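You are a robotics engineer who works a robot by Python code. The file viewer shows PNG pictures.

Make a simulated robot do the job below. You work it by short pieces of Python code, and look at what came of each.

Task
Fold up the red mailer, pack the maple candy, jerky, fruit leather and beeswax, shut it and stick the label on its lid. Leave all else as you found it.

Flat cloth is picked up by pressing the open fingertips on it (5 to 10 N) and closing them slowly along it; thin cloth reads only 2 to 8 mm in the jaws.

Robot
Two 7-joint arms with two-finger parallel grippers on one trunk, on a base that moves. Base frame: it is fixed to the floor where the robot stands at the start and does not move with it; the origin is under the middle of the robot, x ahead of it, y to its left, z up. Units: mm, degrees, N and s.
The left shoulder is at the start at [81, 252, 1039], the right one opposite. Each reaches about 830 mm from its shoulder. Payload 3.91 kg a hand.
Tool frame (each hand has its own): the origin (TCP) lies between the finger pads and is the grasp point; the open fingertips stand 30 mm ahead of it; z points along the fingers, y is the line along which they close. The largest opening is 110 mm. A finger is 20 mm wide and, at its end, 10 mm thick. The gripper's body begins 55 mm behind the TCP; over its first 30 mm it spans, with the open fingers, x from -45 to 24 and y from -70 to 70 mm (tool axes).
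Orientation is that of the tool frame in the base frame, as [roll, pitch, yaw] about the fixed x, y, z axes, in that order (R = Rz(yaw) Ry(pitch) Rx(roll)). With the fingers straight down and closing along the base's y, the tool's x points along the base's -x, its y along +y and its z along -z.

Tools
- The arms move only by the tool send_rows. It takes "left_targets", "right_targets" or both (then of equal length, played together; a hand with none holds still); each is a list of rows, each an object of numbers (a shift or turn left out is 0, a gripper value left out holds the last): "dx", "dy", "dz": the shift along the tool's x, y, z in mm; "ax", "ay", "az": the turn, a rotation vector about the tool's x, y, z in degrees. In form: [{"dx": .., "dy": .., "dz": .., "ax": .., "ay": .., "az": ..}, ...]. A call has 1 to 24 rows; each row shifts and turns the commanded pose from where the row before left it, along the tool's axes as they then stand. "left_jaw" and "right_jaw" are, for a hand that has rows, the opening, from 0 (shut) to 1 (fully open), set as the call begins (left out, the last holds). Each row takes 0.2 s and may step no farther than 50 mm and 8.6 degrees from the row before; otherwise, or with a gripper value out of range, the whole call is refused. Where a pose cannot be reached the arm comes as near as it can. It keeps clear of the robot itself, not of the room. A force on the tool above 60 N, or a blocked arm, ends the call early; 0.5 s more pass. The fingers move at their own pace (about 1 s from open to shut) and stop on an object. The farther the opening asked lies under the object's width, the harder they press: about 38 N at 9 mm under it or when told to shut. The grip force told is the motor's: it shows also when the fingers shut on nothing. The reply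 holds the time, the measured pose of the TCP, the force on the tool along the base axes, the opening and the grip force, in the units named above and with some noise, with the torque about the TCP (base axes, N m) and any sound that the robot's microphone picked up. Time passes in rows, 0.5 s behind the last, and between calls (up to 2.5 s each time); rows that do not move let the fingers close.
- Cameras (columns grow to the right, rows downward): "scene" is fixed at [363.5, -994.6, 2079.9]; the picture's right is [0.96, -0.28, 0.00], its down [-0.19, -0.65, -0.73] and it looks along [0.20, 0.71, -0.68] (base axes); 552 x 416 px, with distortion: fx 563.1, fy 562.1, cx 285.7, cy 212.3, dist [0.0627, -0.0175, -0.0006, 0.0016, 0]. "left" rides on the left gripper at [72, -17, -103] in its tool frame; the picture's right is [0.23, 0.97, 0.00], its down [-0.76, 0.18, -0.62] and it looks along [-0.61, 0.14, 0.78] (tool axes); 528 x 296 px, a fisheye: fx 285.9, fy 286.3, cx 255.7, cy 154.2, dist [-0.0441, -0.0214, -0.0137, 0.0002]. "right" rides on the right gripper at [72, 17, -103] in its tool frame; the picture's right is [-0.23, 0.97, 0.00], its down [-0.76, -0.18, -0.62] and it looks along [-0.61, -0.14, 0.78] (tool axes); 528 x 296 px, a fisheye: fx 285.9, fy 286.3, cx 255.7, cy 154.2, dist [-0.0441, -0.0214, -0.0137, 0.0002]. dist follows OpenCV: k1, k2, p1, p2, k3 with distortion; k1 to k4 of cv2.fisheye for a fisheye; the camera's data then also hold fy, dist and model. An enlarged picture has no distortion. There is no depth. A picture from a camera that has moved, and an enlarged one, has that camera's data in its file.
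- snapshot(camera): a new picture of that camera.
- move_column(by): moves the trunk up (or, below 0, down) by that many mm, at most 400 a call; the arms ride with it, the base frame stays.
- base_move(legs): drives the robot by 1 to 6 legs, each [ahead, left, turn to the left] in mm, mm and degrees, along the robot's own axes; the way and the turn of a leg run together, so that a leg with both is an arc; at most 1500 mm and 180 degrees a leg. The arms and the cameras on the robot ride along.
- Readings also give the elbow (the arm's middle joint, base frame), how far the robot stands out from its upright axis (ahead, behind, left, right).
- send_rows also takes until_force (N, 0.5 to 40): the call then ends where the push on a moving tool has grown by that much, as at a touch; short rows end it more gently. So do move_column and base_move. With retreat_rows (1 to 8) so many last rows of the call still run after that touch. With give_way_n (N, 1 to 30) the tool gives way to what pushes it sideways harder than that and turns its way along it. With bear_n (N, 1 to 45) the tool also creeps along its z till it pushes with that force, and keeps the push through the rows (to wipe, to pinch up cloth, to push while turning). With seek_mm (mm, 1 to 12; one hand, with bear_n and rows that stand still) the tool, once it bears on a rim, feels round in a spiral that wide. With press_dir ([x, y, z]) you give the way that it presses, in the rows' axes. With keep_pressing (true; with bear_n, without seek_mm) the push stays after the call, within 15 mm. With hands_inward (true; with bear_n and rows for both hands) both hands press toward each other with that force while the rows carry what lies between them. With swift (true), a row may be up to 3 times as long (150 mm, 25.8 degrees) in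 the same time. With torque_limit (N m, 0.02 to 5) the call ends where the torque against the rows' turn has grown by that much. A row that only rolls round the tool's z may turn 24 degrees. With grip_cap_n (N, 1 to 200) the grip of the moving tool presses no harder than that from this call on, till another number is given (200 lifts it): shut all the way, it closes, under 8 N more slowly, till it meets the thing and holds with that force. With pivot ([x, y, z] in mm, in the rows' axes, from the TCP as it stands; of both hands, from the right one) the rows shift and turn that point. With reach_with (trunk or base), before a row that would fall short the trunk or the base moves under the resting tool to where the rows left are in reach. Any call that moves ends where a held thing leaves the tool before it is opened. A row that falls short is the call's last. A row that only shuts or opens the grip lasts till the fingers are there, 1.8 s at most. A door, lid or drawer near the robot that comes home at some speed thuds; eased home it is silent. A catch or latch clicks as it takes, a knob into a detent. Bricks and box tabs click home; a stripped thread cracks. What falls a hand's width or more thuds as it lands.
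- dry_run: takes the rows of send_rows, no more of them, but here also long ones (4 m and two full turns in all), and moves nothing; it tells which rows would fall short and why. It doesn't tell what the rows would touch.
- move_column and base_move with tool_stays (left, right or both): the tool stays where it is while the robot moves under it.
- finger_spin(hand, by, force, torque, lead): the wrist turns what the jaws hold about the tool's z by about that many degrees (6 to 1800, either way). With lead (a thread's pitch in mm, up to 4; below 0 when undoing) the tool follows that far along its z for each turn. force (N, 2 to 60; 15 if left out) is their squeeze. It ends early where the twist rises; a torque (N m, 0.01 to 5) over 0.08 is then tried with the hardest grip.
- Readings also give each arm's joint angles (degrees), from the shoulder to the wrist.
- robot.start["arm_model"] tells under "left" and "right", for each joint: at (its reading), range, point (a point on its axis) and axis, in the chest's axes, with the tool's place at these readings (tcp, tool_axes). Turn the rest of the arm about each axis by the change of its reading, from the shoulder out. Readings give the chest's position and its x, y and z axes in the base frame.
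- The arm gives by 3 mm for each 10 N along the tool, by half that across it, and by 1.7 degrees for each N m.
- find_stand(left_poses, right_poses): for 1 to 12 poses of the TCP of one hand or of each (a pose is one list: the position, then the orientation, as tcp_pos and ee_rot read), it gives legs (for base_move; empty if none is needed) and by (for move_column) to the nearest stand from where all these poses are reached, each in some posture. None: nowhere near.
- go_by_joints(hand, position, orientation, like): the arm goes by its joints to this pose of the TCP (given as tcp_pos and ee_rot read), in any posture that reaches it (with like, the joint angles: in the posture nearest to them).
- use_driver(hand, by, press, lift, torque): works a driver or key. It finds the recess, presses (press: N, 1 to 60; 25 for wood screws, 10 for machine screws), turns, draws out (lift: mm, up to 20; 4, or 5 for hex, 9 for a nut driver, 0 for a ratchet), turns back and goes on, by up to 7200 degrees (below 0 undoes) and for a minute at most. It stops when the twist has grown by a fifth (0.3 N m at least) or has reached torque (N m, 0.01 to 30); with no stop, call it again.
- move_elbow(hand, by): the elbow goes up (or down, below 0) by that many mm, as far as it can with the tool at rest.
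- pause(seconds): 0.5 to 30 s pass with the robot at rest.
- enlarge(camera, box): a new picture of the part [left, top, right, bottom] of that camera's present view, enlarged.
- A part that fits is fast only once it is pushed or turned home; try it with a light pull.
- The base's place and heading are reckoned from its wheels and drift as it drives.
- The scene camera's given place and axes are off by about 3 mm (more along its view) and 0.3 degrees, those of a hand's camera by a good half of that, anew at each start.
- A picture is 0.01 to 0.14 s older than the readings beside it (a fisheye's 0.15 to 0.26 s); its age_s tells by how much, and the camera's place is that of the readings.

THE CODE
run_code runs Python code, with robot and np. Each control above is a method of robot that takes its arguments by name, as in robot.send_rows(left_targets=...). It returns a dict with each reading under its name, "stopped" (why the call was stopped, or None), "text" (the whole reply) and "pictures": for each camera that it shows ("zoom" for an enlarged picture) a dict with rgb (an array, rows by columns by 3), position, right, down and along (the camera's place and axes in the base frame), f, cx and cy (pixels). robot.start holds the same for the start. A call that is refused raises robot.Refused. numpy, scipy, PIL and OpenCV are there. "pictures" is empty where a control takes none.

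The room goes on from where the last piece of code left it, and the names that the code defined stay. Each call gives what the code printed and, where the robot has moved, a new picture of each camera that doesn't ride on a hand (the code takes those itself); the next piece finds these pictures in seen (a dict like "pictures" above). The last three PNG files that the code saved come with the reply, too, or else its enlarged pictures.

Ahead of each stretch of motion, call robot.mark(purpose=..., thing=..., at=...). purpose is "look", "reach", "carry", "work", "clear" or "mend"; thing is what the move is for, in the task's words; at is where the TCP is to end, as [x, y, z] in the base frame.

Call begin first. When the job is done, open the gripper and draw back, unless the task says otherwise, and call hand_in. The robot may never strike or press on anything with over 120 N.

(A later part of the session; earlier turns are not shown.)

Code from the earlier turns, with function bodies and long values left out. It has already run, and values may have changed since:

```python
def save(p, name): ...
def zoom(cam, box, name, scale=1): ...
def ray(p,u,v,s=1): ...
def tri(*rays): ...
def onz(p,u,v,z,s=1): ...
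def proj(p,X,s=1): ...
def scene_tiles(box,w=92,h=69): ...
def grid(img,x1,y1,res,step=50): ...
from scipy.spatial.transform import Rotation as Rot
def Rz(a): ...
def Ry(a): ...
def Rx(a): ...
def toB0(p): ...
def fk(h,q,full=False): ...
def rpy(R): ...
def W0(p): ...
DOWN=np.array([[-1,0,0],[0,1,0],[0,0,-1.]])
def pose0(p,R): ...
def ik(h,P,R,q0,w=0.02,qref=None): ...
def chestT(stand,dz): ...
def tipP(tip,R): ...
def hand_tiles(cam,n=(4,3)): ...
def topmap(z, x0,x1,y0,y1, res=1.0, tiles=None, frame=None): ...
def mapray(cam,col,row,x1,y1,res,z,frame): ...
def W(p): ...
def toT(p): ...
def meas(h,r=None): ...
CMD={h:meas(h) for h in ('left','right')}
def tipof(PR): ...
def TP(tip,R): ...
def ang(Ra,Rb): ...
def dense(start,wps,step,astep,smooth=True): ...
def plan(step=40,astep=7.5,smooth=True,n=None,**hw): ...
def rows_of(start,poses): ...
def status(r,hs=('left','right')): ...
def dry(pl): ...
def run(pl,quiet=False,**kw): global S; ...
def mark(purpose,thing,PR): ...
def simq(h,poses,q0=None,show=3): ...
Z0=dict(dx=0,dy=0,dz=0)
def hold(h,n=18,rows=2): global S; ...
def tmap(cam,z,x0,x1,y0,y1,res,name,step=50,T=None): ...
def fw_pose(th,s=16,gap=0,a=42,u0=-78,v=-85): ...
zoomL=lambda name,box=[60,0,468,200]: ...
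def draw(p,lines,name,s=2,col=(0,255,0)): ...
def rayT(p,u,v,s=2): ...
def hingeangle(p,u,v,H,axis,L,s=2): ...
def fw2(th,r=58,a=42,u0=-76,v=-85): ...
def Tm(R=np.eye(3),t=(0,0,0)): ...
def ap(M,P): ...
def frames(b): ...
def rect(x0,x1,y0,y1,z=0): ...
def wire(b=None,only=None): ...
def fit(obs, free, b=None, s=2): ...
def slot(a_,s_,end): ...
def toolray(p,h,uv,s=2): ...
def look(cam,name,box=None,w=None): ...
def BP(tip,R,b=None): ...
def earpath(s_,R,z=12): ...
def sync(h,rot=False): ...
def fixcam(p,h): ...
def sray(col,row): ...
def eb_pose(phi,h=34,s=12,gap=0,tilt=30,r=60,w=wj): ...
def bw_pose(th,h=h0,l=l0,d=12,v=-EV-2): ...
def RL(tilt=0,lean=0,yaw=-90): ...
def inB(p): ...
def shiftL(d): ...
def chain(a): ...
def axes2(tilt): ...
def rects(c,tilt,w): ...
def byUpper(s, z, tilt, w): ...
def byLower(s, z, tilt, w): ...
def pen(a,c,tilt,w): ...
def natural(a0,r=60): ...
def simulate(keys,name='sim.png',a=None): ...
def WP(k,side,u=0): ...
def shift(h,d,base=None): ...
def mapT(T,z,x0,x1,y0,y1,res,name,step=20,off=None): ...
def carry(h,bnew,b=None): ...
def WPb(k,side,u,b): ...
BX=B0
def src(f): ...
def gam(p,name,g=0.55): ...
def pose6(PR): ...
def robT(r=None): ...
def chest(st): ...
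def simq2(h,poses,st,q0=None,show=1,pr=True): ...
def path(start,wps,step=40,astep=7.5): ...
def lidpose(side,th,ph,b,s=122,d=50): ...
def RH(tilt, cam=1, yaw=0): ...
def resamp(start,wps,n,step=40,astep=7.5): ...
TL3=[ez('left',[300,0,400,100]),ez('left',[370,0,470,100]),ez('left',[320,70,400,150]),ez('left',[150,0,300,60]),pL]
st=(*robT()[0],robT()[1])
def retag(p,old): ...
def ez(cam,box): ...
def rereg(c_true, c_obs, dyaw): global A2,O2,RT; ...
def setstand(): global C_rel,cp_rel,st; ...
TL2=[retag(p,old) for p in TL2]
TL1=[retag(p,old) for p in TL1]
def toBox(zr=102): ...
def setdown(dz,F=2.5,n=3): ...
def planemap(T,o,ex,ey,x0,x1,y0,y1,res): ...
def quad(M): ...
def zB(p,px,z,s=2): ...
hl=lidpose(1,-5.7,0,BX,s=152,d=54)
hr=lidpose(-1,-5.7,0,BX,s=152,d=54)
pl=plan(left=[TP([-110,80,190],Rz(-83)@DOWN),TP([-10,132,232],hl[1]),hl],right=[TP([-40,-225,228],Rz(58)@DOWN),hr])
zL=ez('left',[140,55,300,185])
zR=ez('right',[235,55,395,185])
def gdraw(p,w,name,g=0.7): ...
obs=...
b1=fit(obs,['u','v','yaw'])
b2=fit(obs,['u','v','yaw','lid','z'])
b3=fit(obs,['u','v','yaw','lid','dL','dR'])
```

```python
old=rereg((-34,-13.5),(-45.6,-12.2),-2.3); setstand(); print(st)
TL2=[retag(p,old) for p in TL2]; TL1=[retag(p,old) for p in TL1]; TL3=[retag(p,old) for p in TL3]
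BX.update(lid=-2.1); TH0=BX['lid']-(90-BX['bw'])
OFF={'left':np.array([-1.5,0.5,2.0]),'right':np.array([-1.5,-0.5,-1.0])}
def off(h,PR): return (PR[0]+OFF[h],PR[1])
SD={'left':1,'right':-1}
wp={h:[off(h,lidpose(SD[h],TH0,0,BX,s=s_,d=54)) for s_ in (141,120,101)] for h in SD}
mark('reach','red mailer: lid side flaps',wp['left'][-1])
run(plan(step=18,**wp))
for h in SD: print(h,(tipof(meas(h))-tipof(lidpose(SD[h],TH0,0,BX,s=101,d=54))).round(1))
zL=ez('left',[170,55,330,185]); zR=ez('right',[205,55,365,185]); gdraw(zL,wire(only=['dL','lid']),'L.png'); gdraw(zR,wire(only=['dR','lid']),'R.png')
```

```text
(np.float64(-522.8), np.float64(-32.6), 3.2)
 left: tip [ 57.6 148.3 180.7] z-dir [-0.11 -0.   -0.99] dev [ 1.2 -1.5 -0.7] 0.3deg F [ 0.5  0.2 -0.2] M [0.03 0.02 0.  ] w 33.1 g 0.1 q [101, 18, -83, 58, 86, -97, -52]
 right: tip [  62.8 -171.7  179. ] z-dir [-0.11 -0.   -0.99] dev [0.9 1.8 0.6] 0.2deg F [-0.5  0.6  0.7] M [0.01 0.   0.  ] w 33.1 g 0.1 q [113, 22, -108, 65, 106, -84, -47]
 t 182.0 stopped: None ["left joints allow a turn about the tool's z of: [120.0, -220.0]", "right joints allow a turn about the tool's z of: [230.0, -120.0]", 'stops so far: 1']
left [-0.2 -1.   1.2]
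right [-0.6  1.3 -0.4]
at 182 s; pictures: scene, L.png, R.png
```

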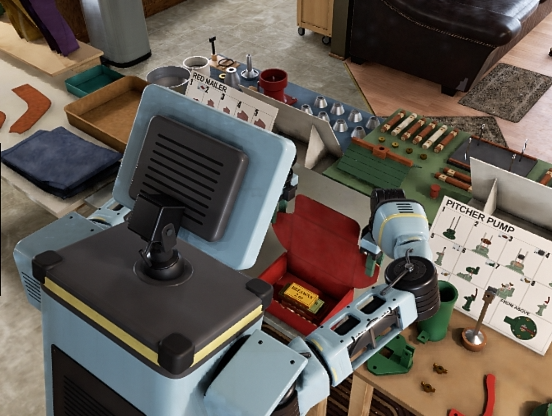

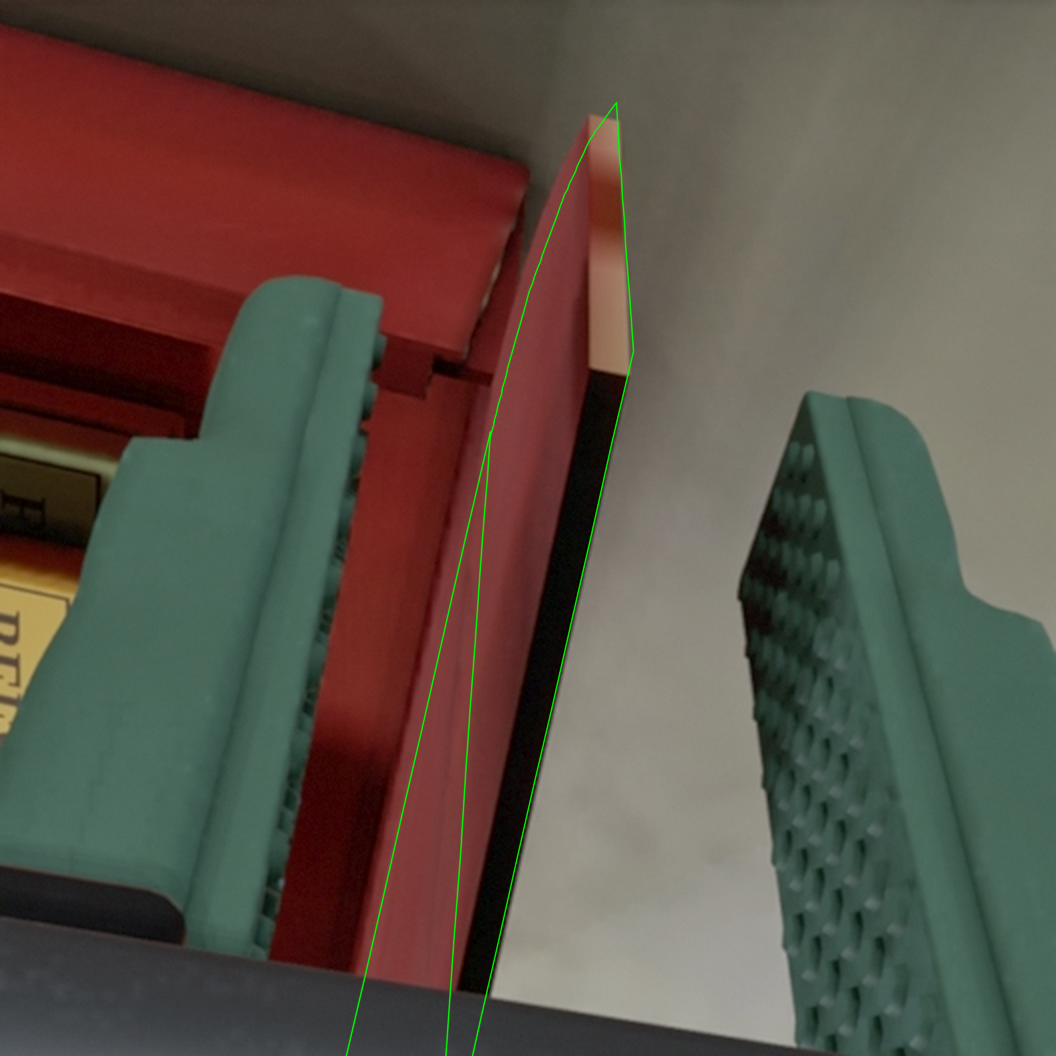

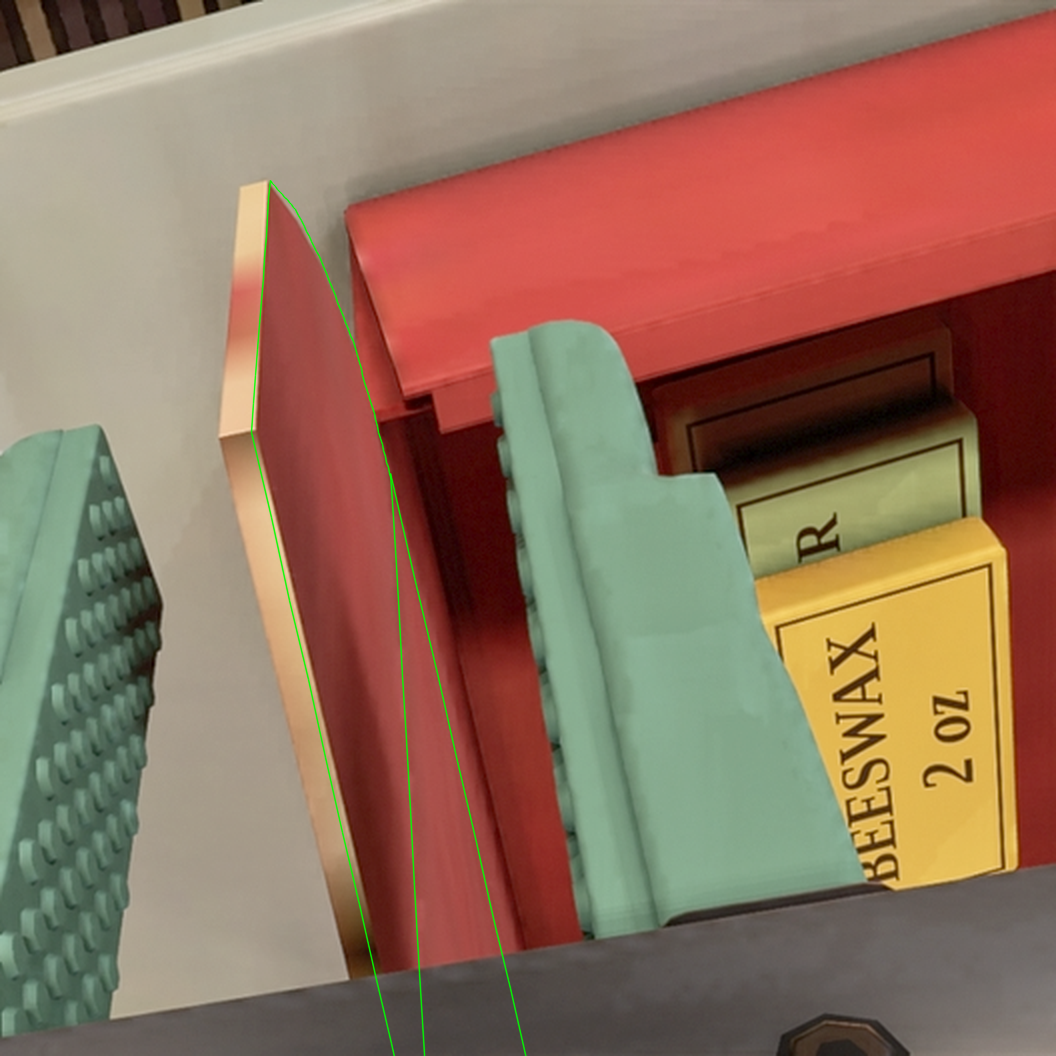

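```python
def both(th,ph,s=101,d=54): return {h:off(h,lidpose(SD[h],th,ph,BX,s=s,d=d)) for h in SD}
def seq(L,**k):
    Q=[both(*x,**k) for x in L]; return {h:[q[h] for q in Q] for h in SD}
fold=seq([(TH0+(-3-TH0)*max(0,(p-60)/40),p) for p in np.linspace(0,100,15)[1:]])
low=seq([(t,100) for t in np.linspace(-3,51,9)[1:]])
dry({h:fold[h]+low[h] for h in SD})
mark('work','red mailer: lid side flaps',fold['left'][-1])
S=robot.send_rows(left_targets=[Z0],right_targets=[Z0],left_jaw=0.0,right_jaw=0.0,grip_cap_n=15); status(S)
run(fold)
bb=dict(BX); bb.update(lid=-3+4.2,dL=100,dR=100)
pL=look('left','L.png',w=wire(bb)); pR=look('right','R.png',w=wire(bb)); pS=look('scene','S.png',box=[215,180,395,345],w=wire(bb))
```

```text
dry 22 every row is in reach
 left: tip [ 57.9 148.5 180.8] z-dir [-0.11 -0.   -0.99] dev [ 1.7 -1.3 -0.6] 0.2deg F [-1.1 -0.2  1. ] M [ 0.01 -0.03  0.02] w 2.4 g 16.8 q [101, 17, -83, 58, 86, -97, -52]
 right: tip [  62.7 -171.7  179.1] z-dir [-0.11 -0.   -0.99] dev [0.7 1.7 0.7] 0.2deg F [-0.1 -0.2  0.6] M [-0.03 -0.02 -0.08] w 2.5 g 17.0 q [113, 22, -108, 65, 106, -84, -47]
 t 185.1 stopped: None ["left joints allow a turn about the tool's z of: [120.0, -220.0]", "right joints allow a turn about the tool's z of: [230.0, -120.0]", 'stops so far: 1']
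 left: tip [ -2.6  85.3 184.9] z-dir [-0.05 -0.   -1.  ] dev [-1.  -0.1  0.3] 0.2deg F [0.5 0.  1.7] M [ 0.    0.07 -0.14] w 2.4 g 16.3 q [100, 20, -82, 80, 85, -96, 66]
 right: tip [   3.  -111.2  182.8] z-dir [-0.05  0.   -1.  ] dev [ 1.2 -0.2  1.2] 0.4deg F [ 0.8 -0.8 -1.5] M [-0.05 -0.1   0.1 ] w 2.5 g 16.2 q [122, 19, -118, 83, 112, -72, 68]
 t 188.5 stopped: None ["left joints allow a turn about the tool's z of: [230.0, -100.0]", "right joints allow a turn about the tool's z of: [120.0, -240.0]", 'stops so far: 1']
at 188 s; pictures: scene, L.png, R.png, S.png
```

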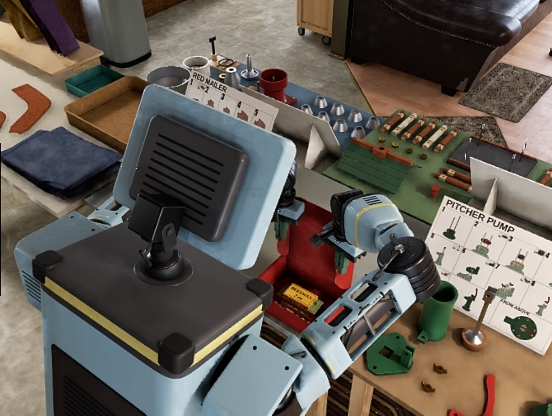

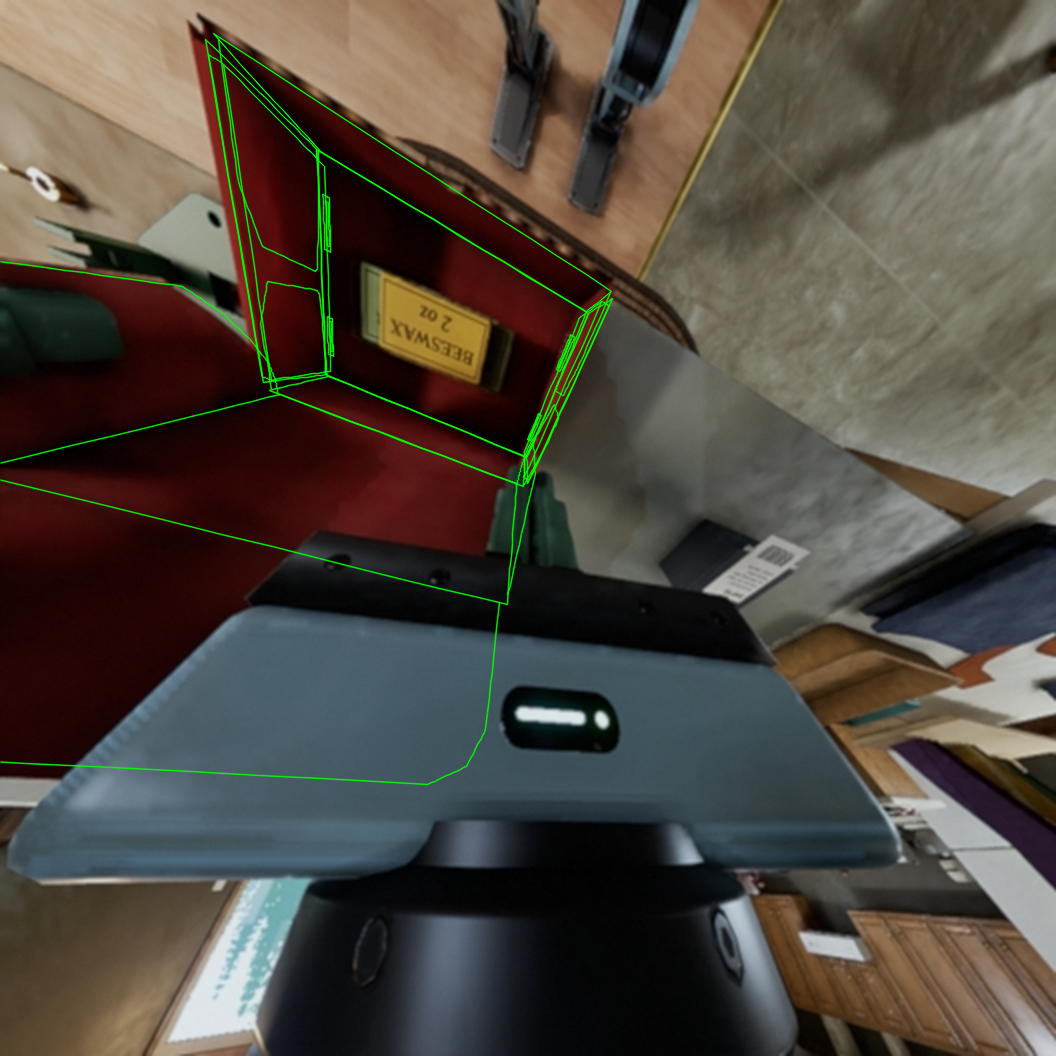

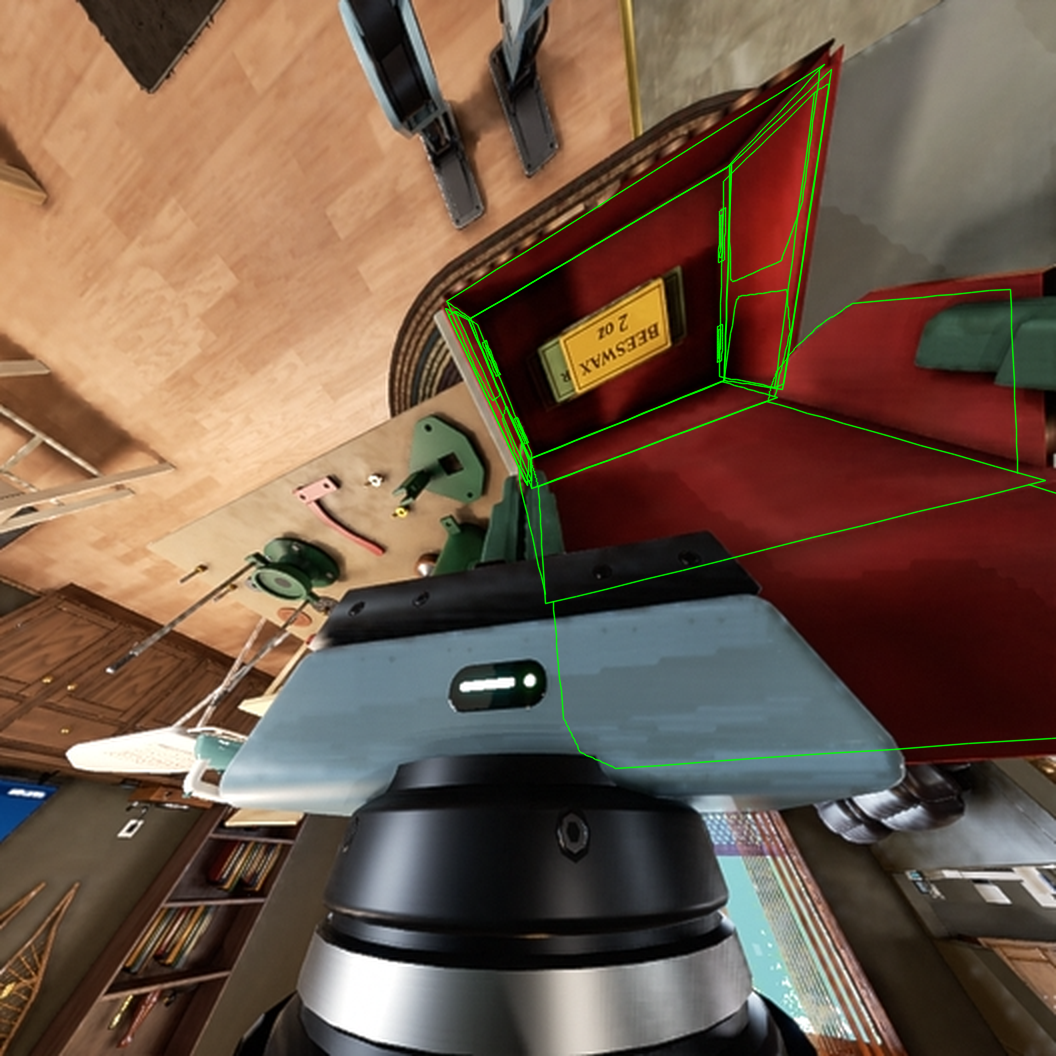

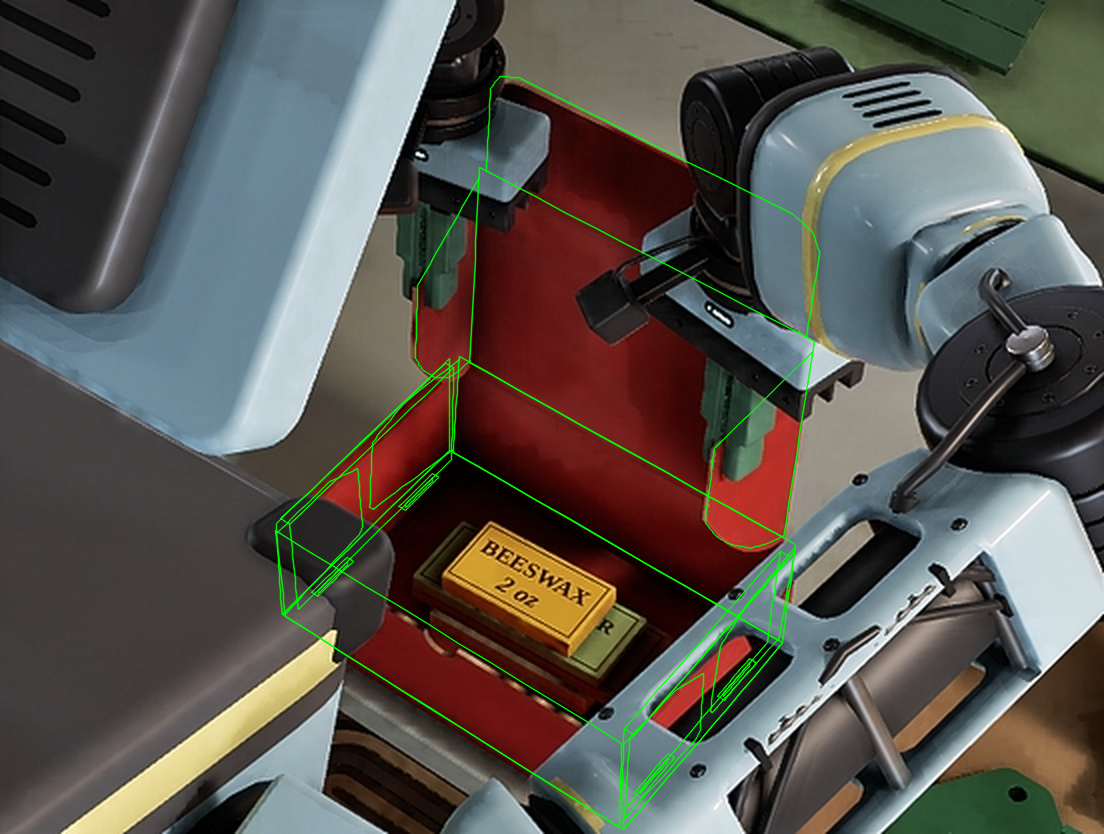

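```python
BX.update(u=-36.8,lid=1.0,dL=100,dR=100)
def hinge(b=None):
    F=frames(b or BX)['lid']; return F[:3,3],F[:3,1]
def about(PR,o,ax,a):
    Q=Rot.from_rotvec(np.radians(a)*np.array(ax)).as_matrix(); return (o+Q@(PR[0]-o),Q@PR[1])
o,ax=hinge(); print(o,ax)
low={h:[about(CMD[h],o+[-0.5*i/8,0,0],ax,-54*i/8) for i in range(1,9)] for h in SD}
print(tipof(low['left'][-1]),low['left'][-1][1][:,2])
mark('work','red mailer: lid',low['left'][-1])
run(low)
BX.update(lid=55)
pL=look('left','L.png',w=wire()); pR=look('right','R.png',w=wire()); pS=look('scene','S.png',box=[235,220,375,345],w=wire())
```

```text
[ 46.62898056 -12.04374173  79.03838606] [-0.01745241  0.9998477   0.        ]
[-68.08311945  84.26915913 103.91005863] [ 0.7770276   0.01356307 -0.62932039]
 left: tip [-67.3  83.8 104.4] z-dir [ 0.78  0.01 -0.63] dev [ 0.8 -0.3  0.5] 0.3deg F [ 0.9 -0.   2.1] M [0.15 0.06 0.03] w 2.4 g 16.7 q [86, 32, -104, 126, 10, -89, 111]
 right: tip [ -62.1 -111.6  103.6] z-dir [ 0.78  0.01 -0.63] dev [0.2 0.7 1.5] 0.2deg F [-1.2  0.6 -1.9] M [-0.08  0.09  0.01] w 2.5 g 17.0 q [108, 21, -128, 126, 21, -88, 138]
 t 190.6 stopped: None ["left joints allow a turn about the tool's z of: [330.0, -140.0]", "right joints allow a turn about the tool's z of: [130.0, -330.0]", 'stops so far: 1']
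at 191 s; pictures: scene, L.png, R.png, S.png
```

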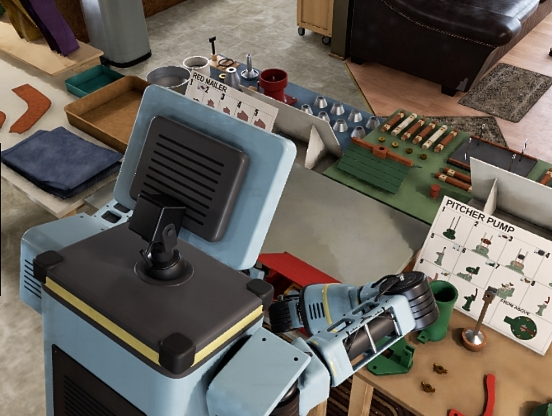

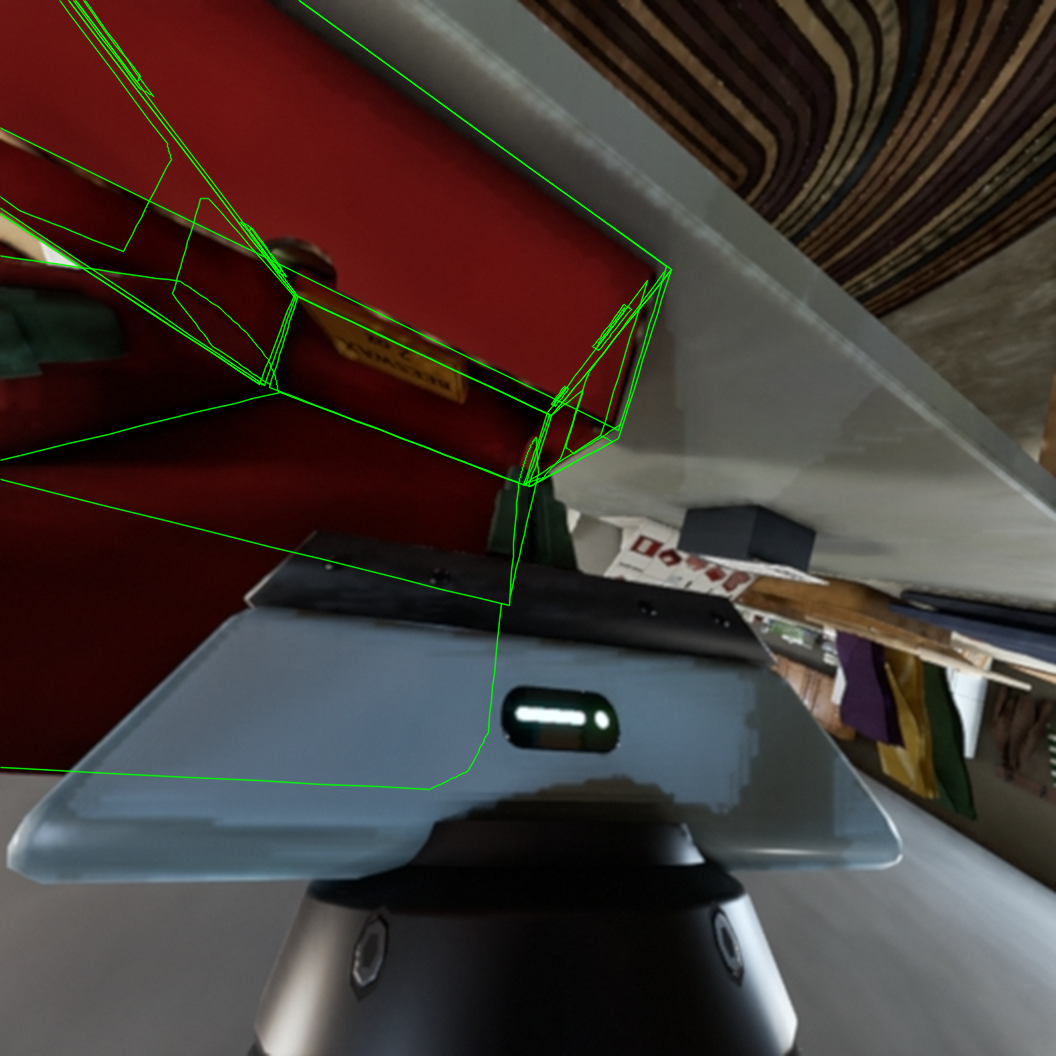

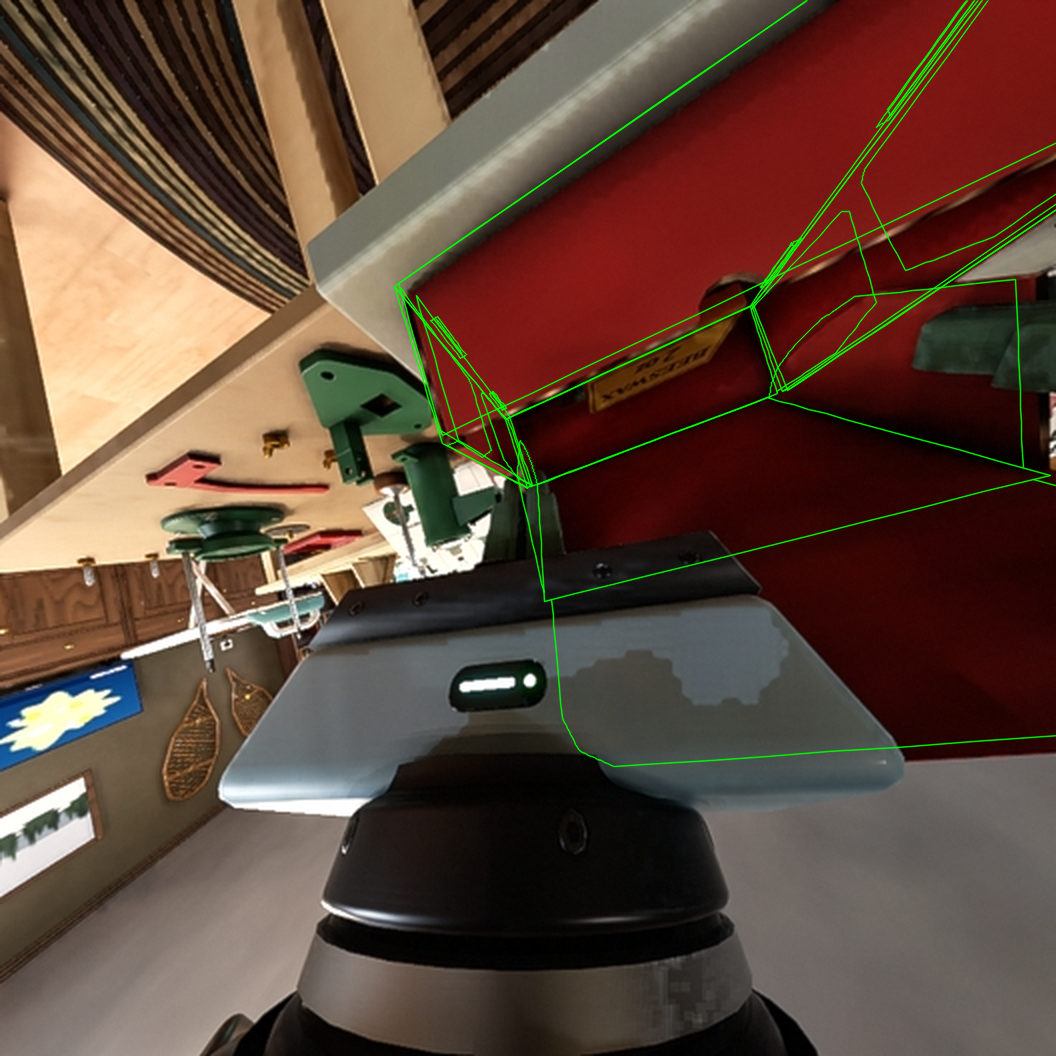

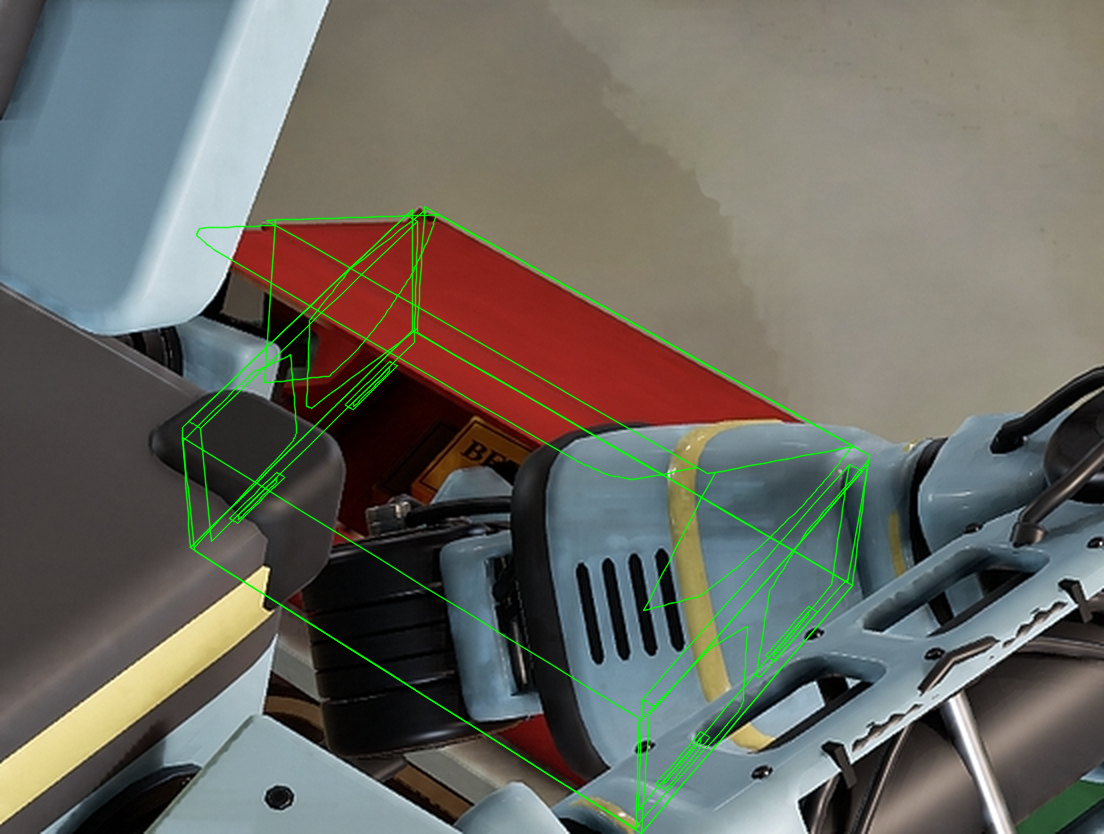

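```python
zL=ez('left',[0,0,260,150]); zR=ez('right',[290,0,528,150]); gdraw(zL,[],'L.png',0.5); gdraw(zR,[],'R.png',0.5)
z2=ez('left',[230,0,400,130]); gdraw(z2,wire(only=['base','fw']),'a.png',0.55)
```

```text
at 191 s; pictures: L.png, R.png, a.png
```

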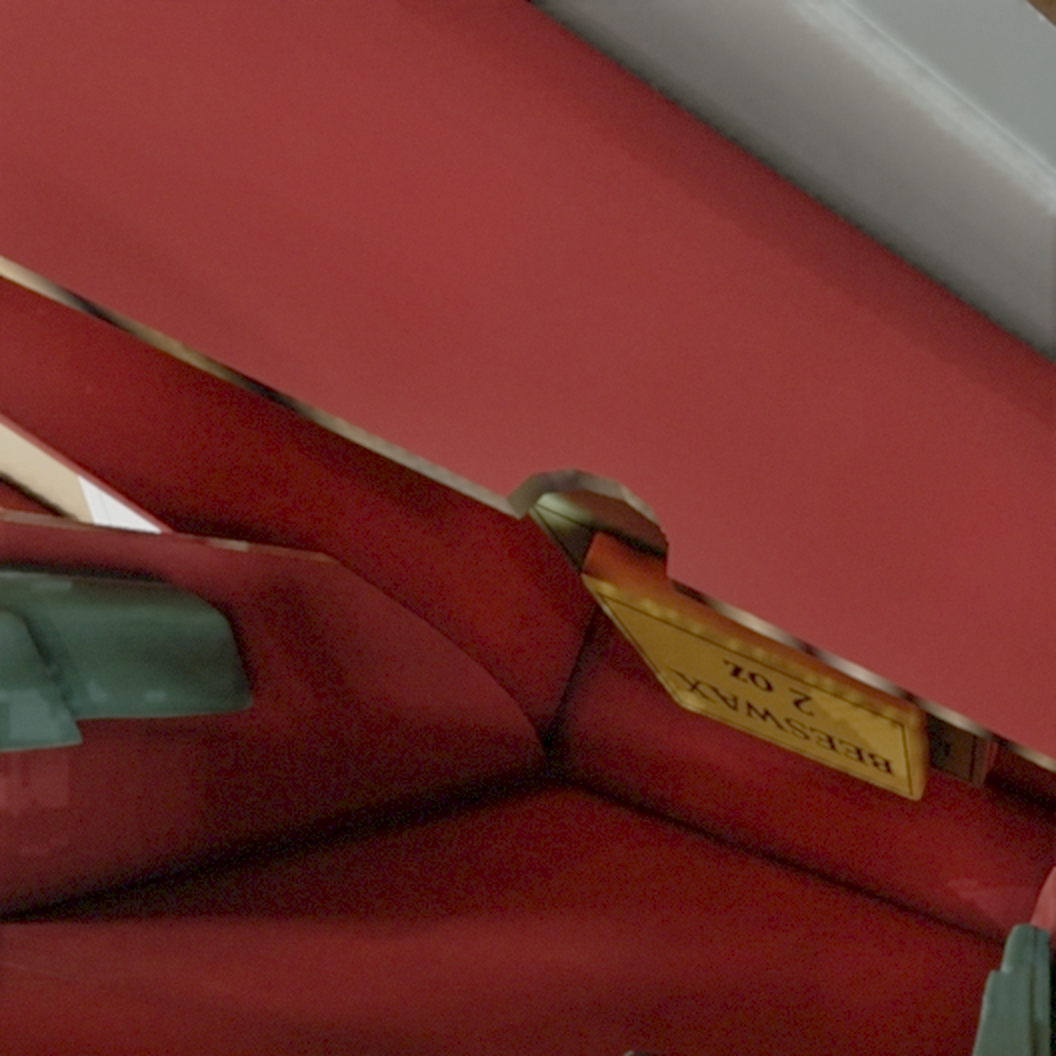

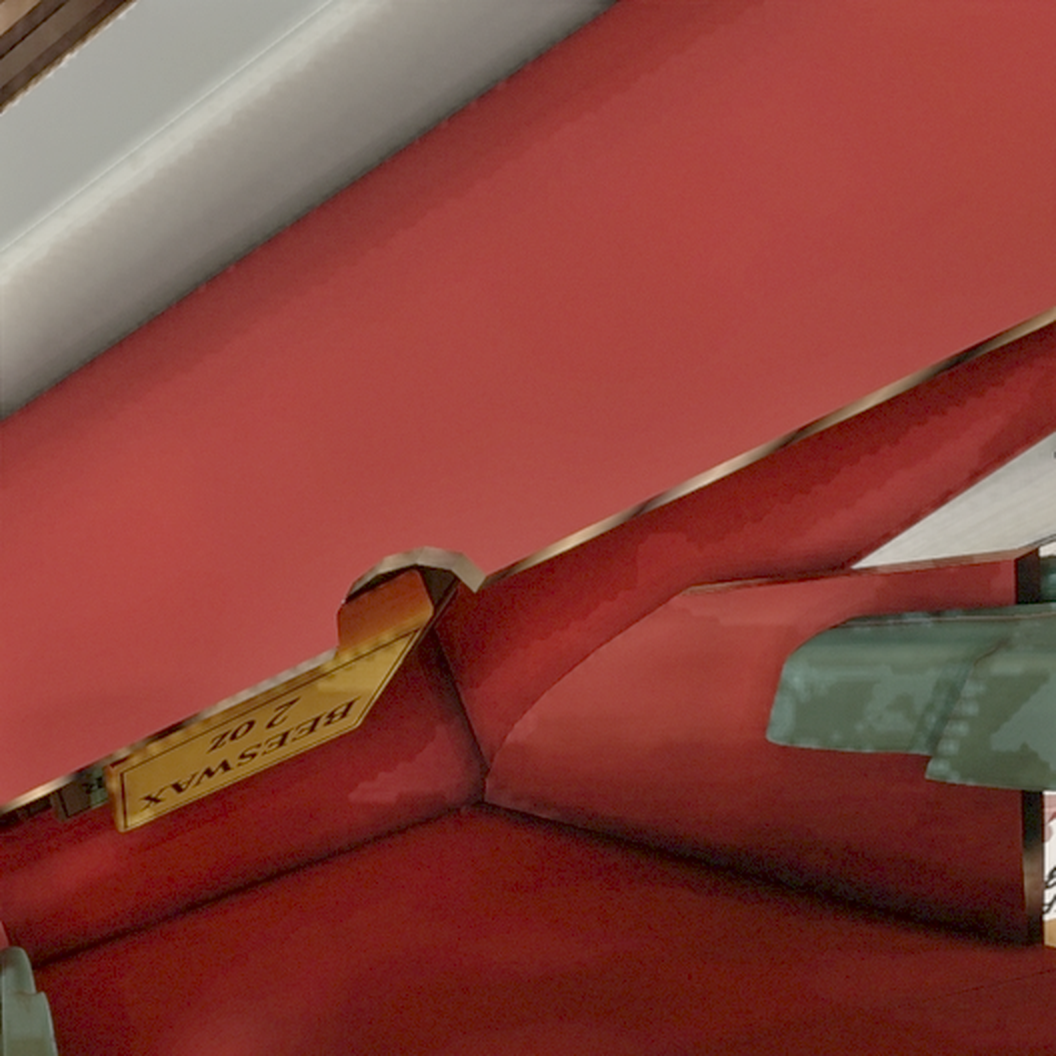

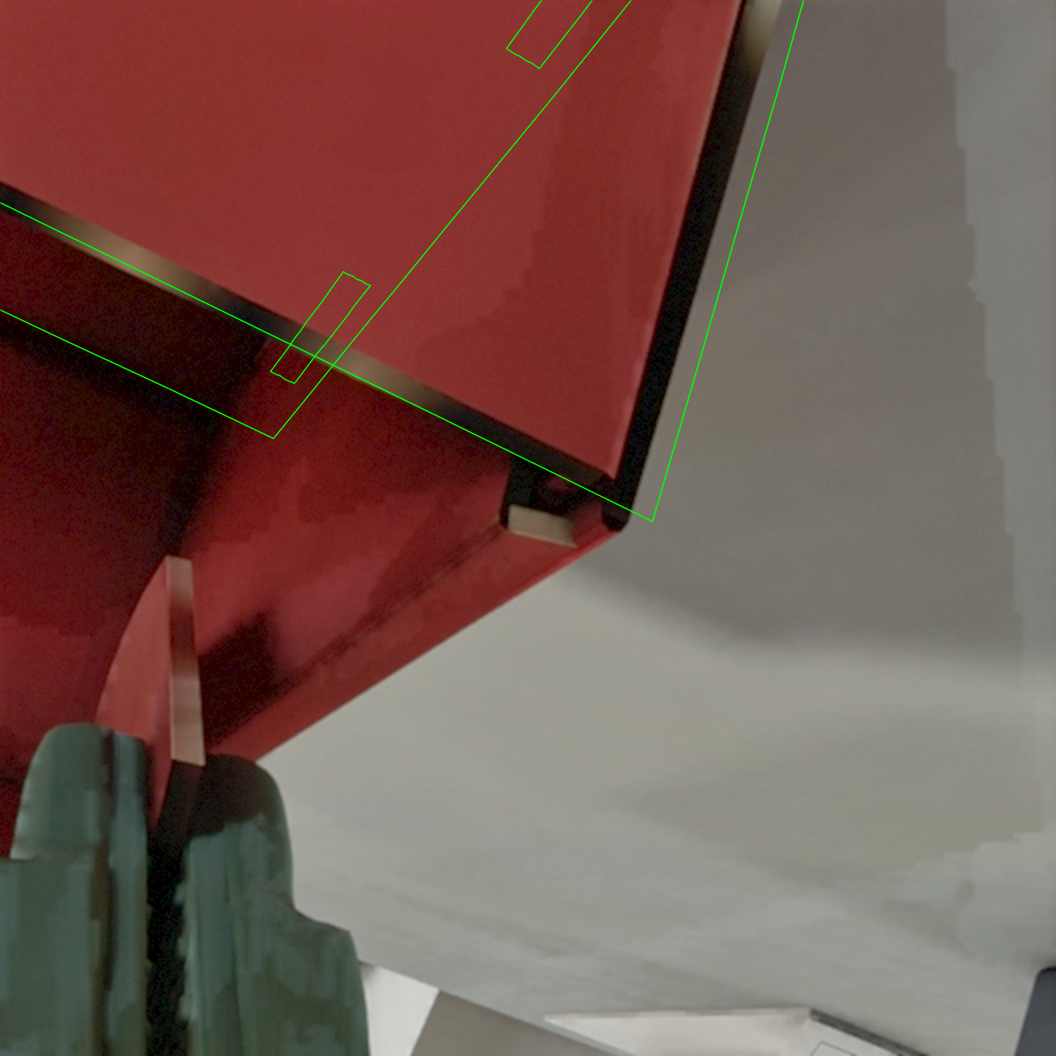

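```python
mark('clear','red mailer: lid side flaps',CMD['left'])
S=robot.send_rows(left_targets=[Z0],right_targets=[Z0],left_jaw=0.33,right_jaw=0.33); status(S)
pL=look('left','L.png',w=wire(only=['lid','dL','dR','tuck'])); pR=look('right','R.png',w=wire(only=['lid','dL','dR','tuck'])); pS=look('scene','S.png',box=[235,220,375,345],w=wire(only=['lid','dL','dR','tuck']))
```

```text
left: tip [-68.   84.1 103.5] z-dir [ 0.78  0.01 -0.63] dev [ 0.1 -0.  -0.4] 0.3deg F [-0.2  0.2 -0.1] M [0.02 0.01 0.  ] w 36.6 g 0.1 q [86, 32, -105, 126, 10, -89, 111]
 right: tip [ -62.  -111.4  103.9] z-dir [ 0.78  0.01 -0.63] dev [0.3 0.9 1.8] 0.2deg F [-0.4  0.1  0.1] M [-0.02  0.03  0.02] w 36.2 g 0.1 q [108, 21, -128, 126, 21, -87, 138]
 t 191.3 stopped: None ["left joints allow a turn about the tool's z of: [330.0, -140.0]", "right joints allow a turn about the tool's z of: [130.0, -330.0]", 'stops so far: 1']
at 191 s; pictures: scene, L.png, R.png, S.png
```

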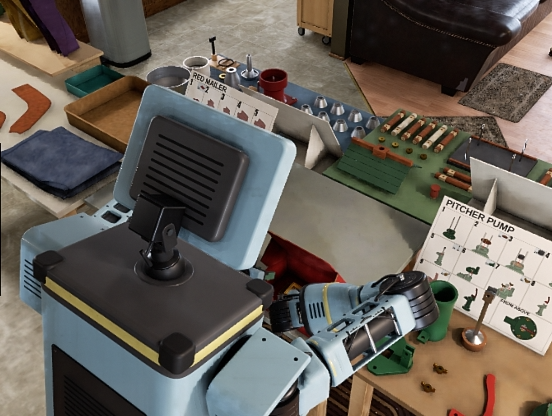

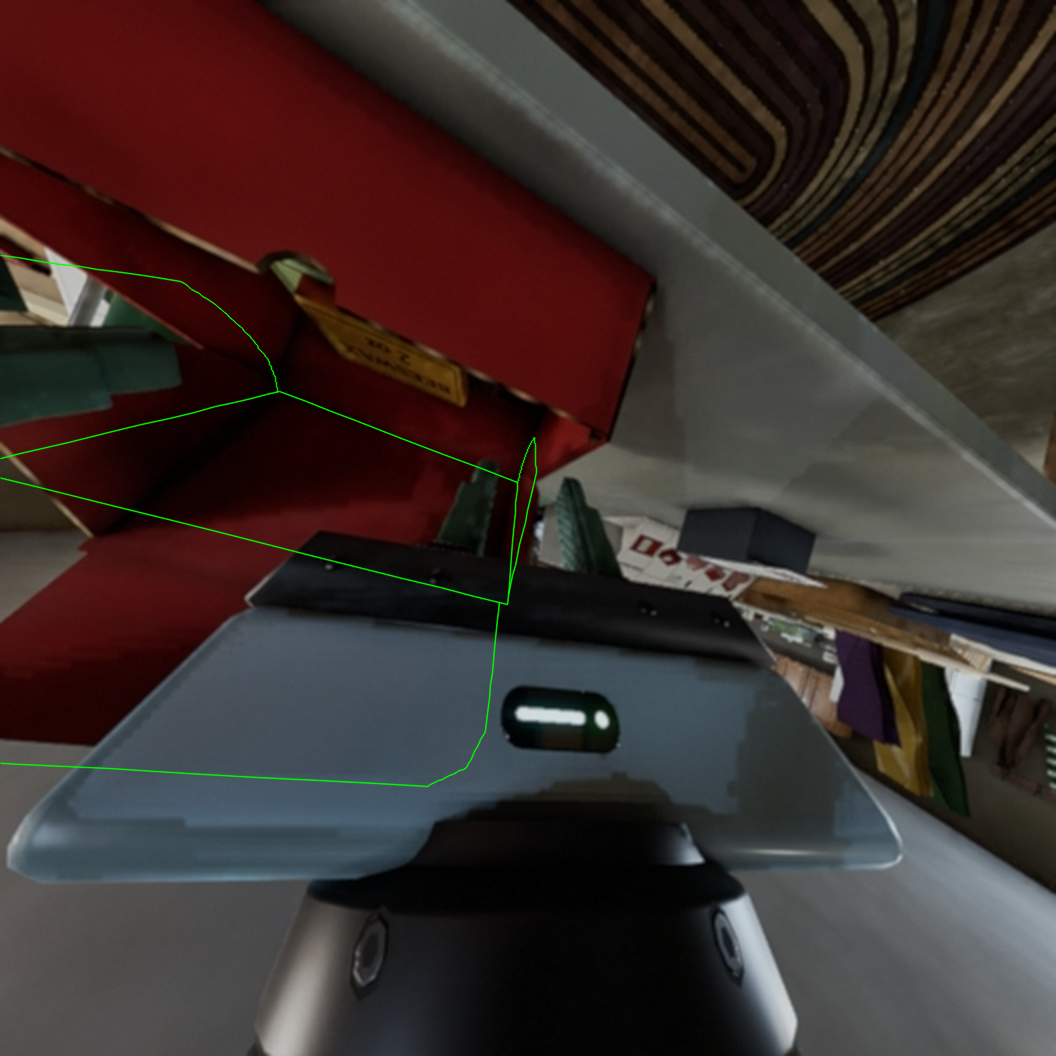

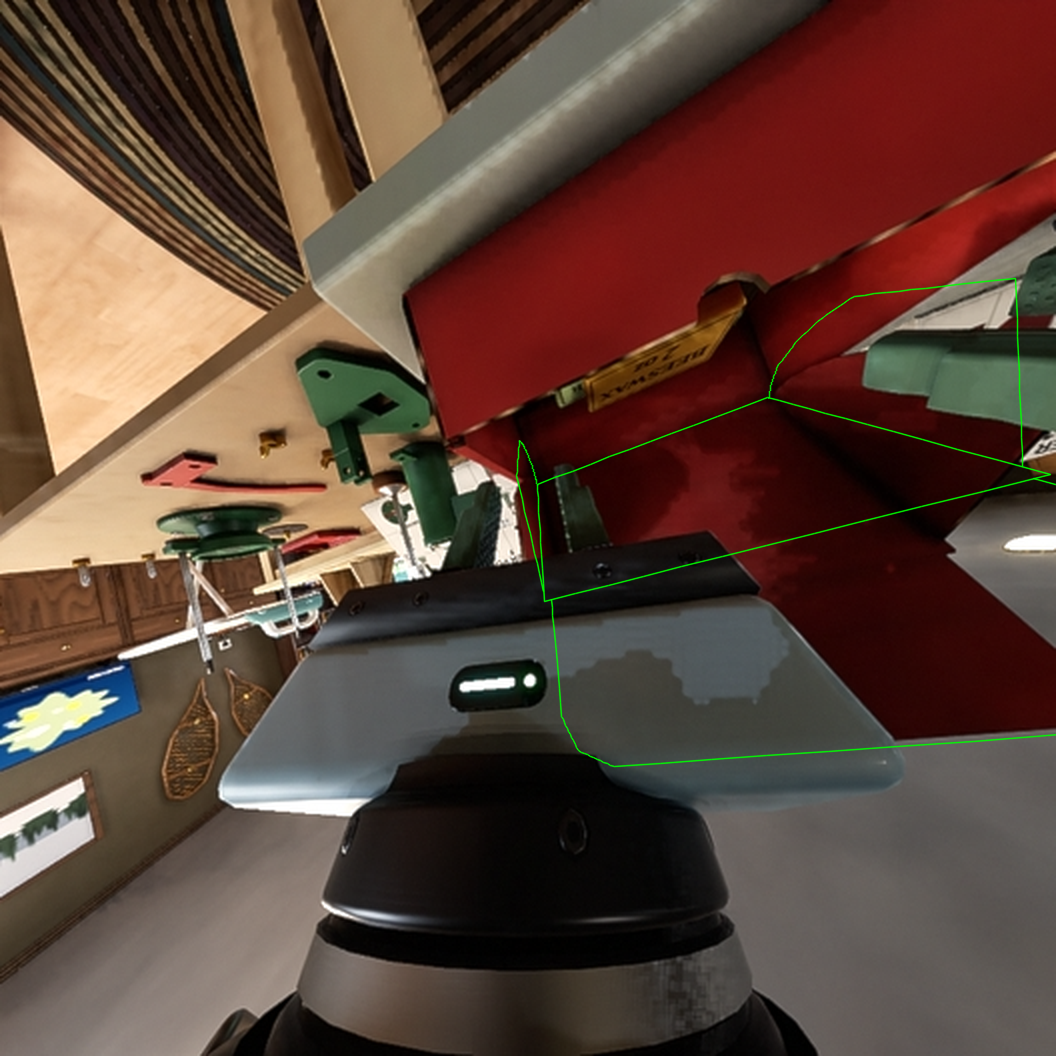

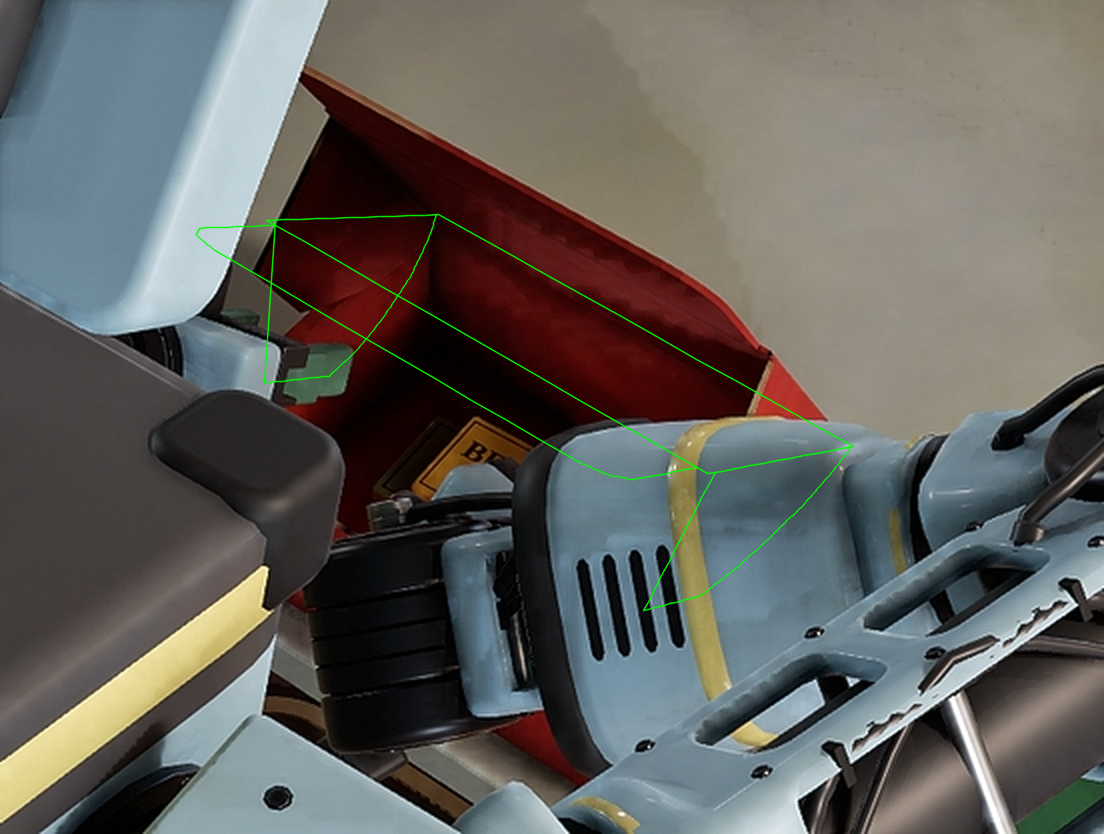

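```python
zL=ez('left',[0,10,200,190]); zR=ez('right',[340,10,528,190]); zS=ez('scene',[255,220,345,290])
gdraw(zL,[],'L.png',0.5); gdraw(zR,[],'R.png',0.5); gdraw(zS,[],'S.png',0.55)
```

```text
at 191 s; pictures: L.png, R.png, S.png
```

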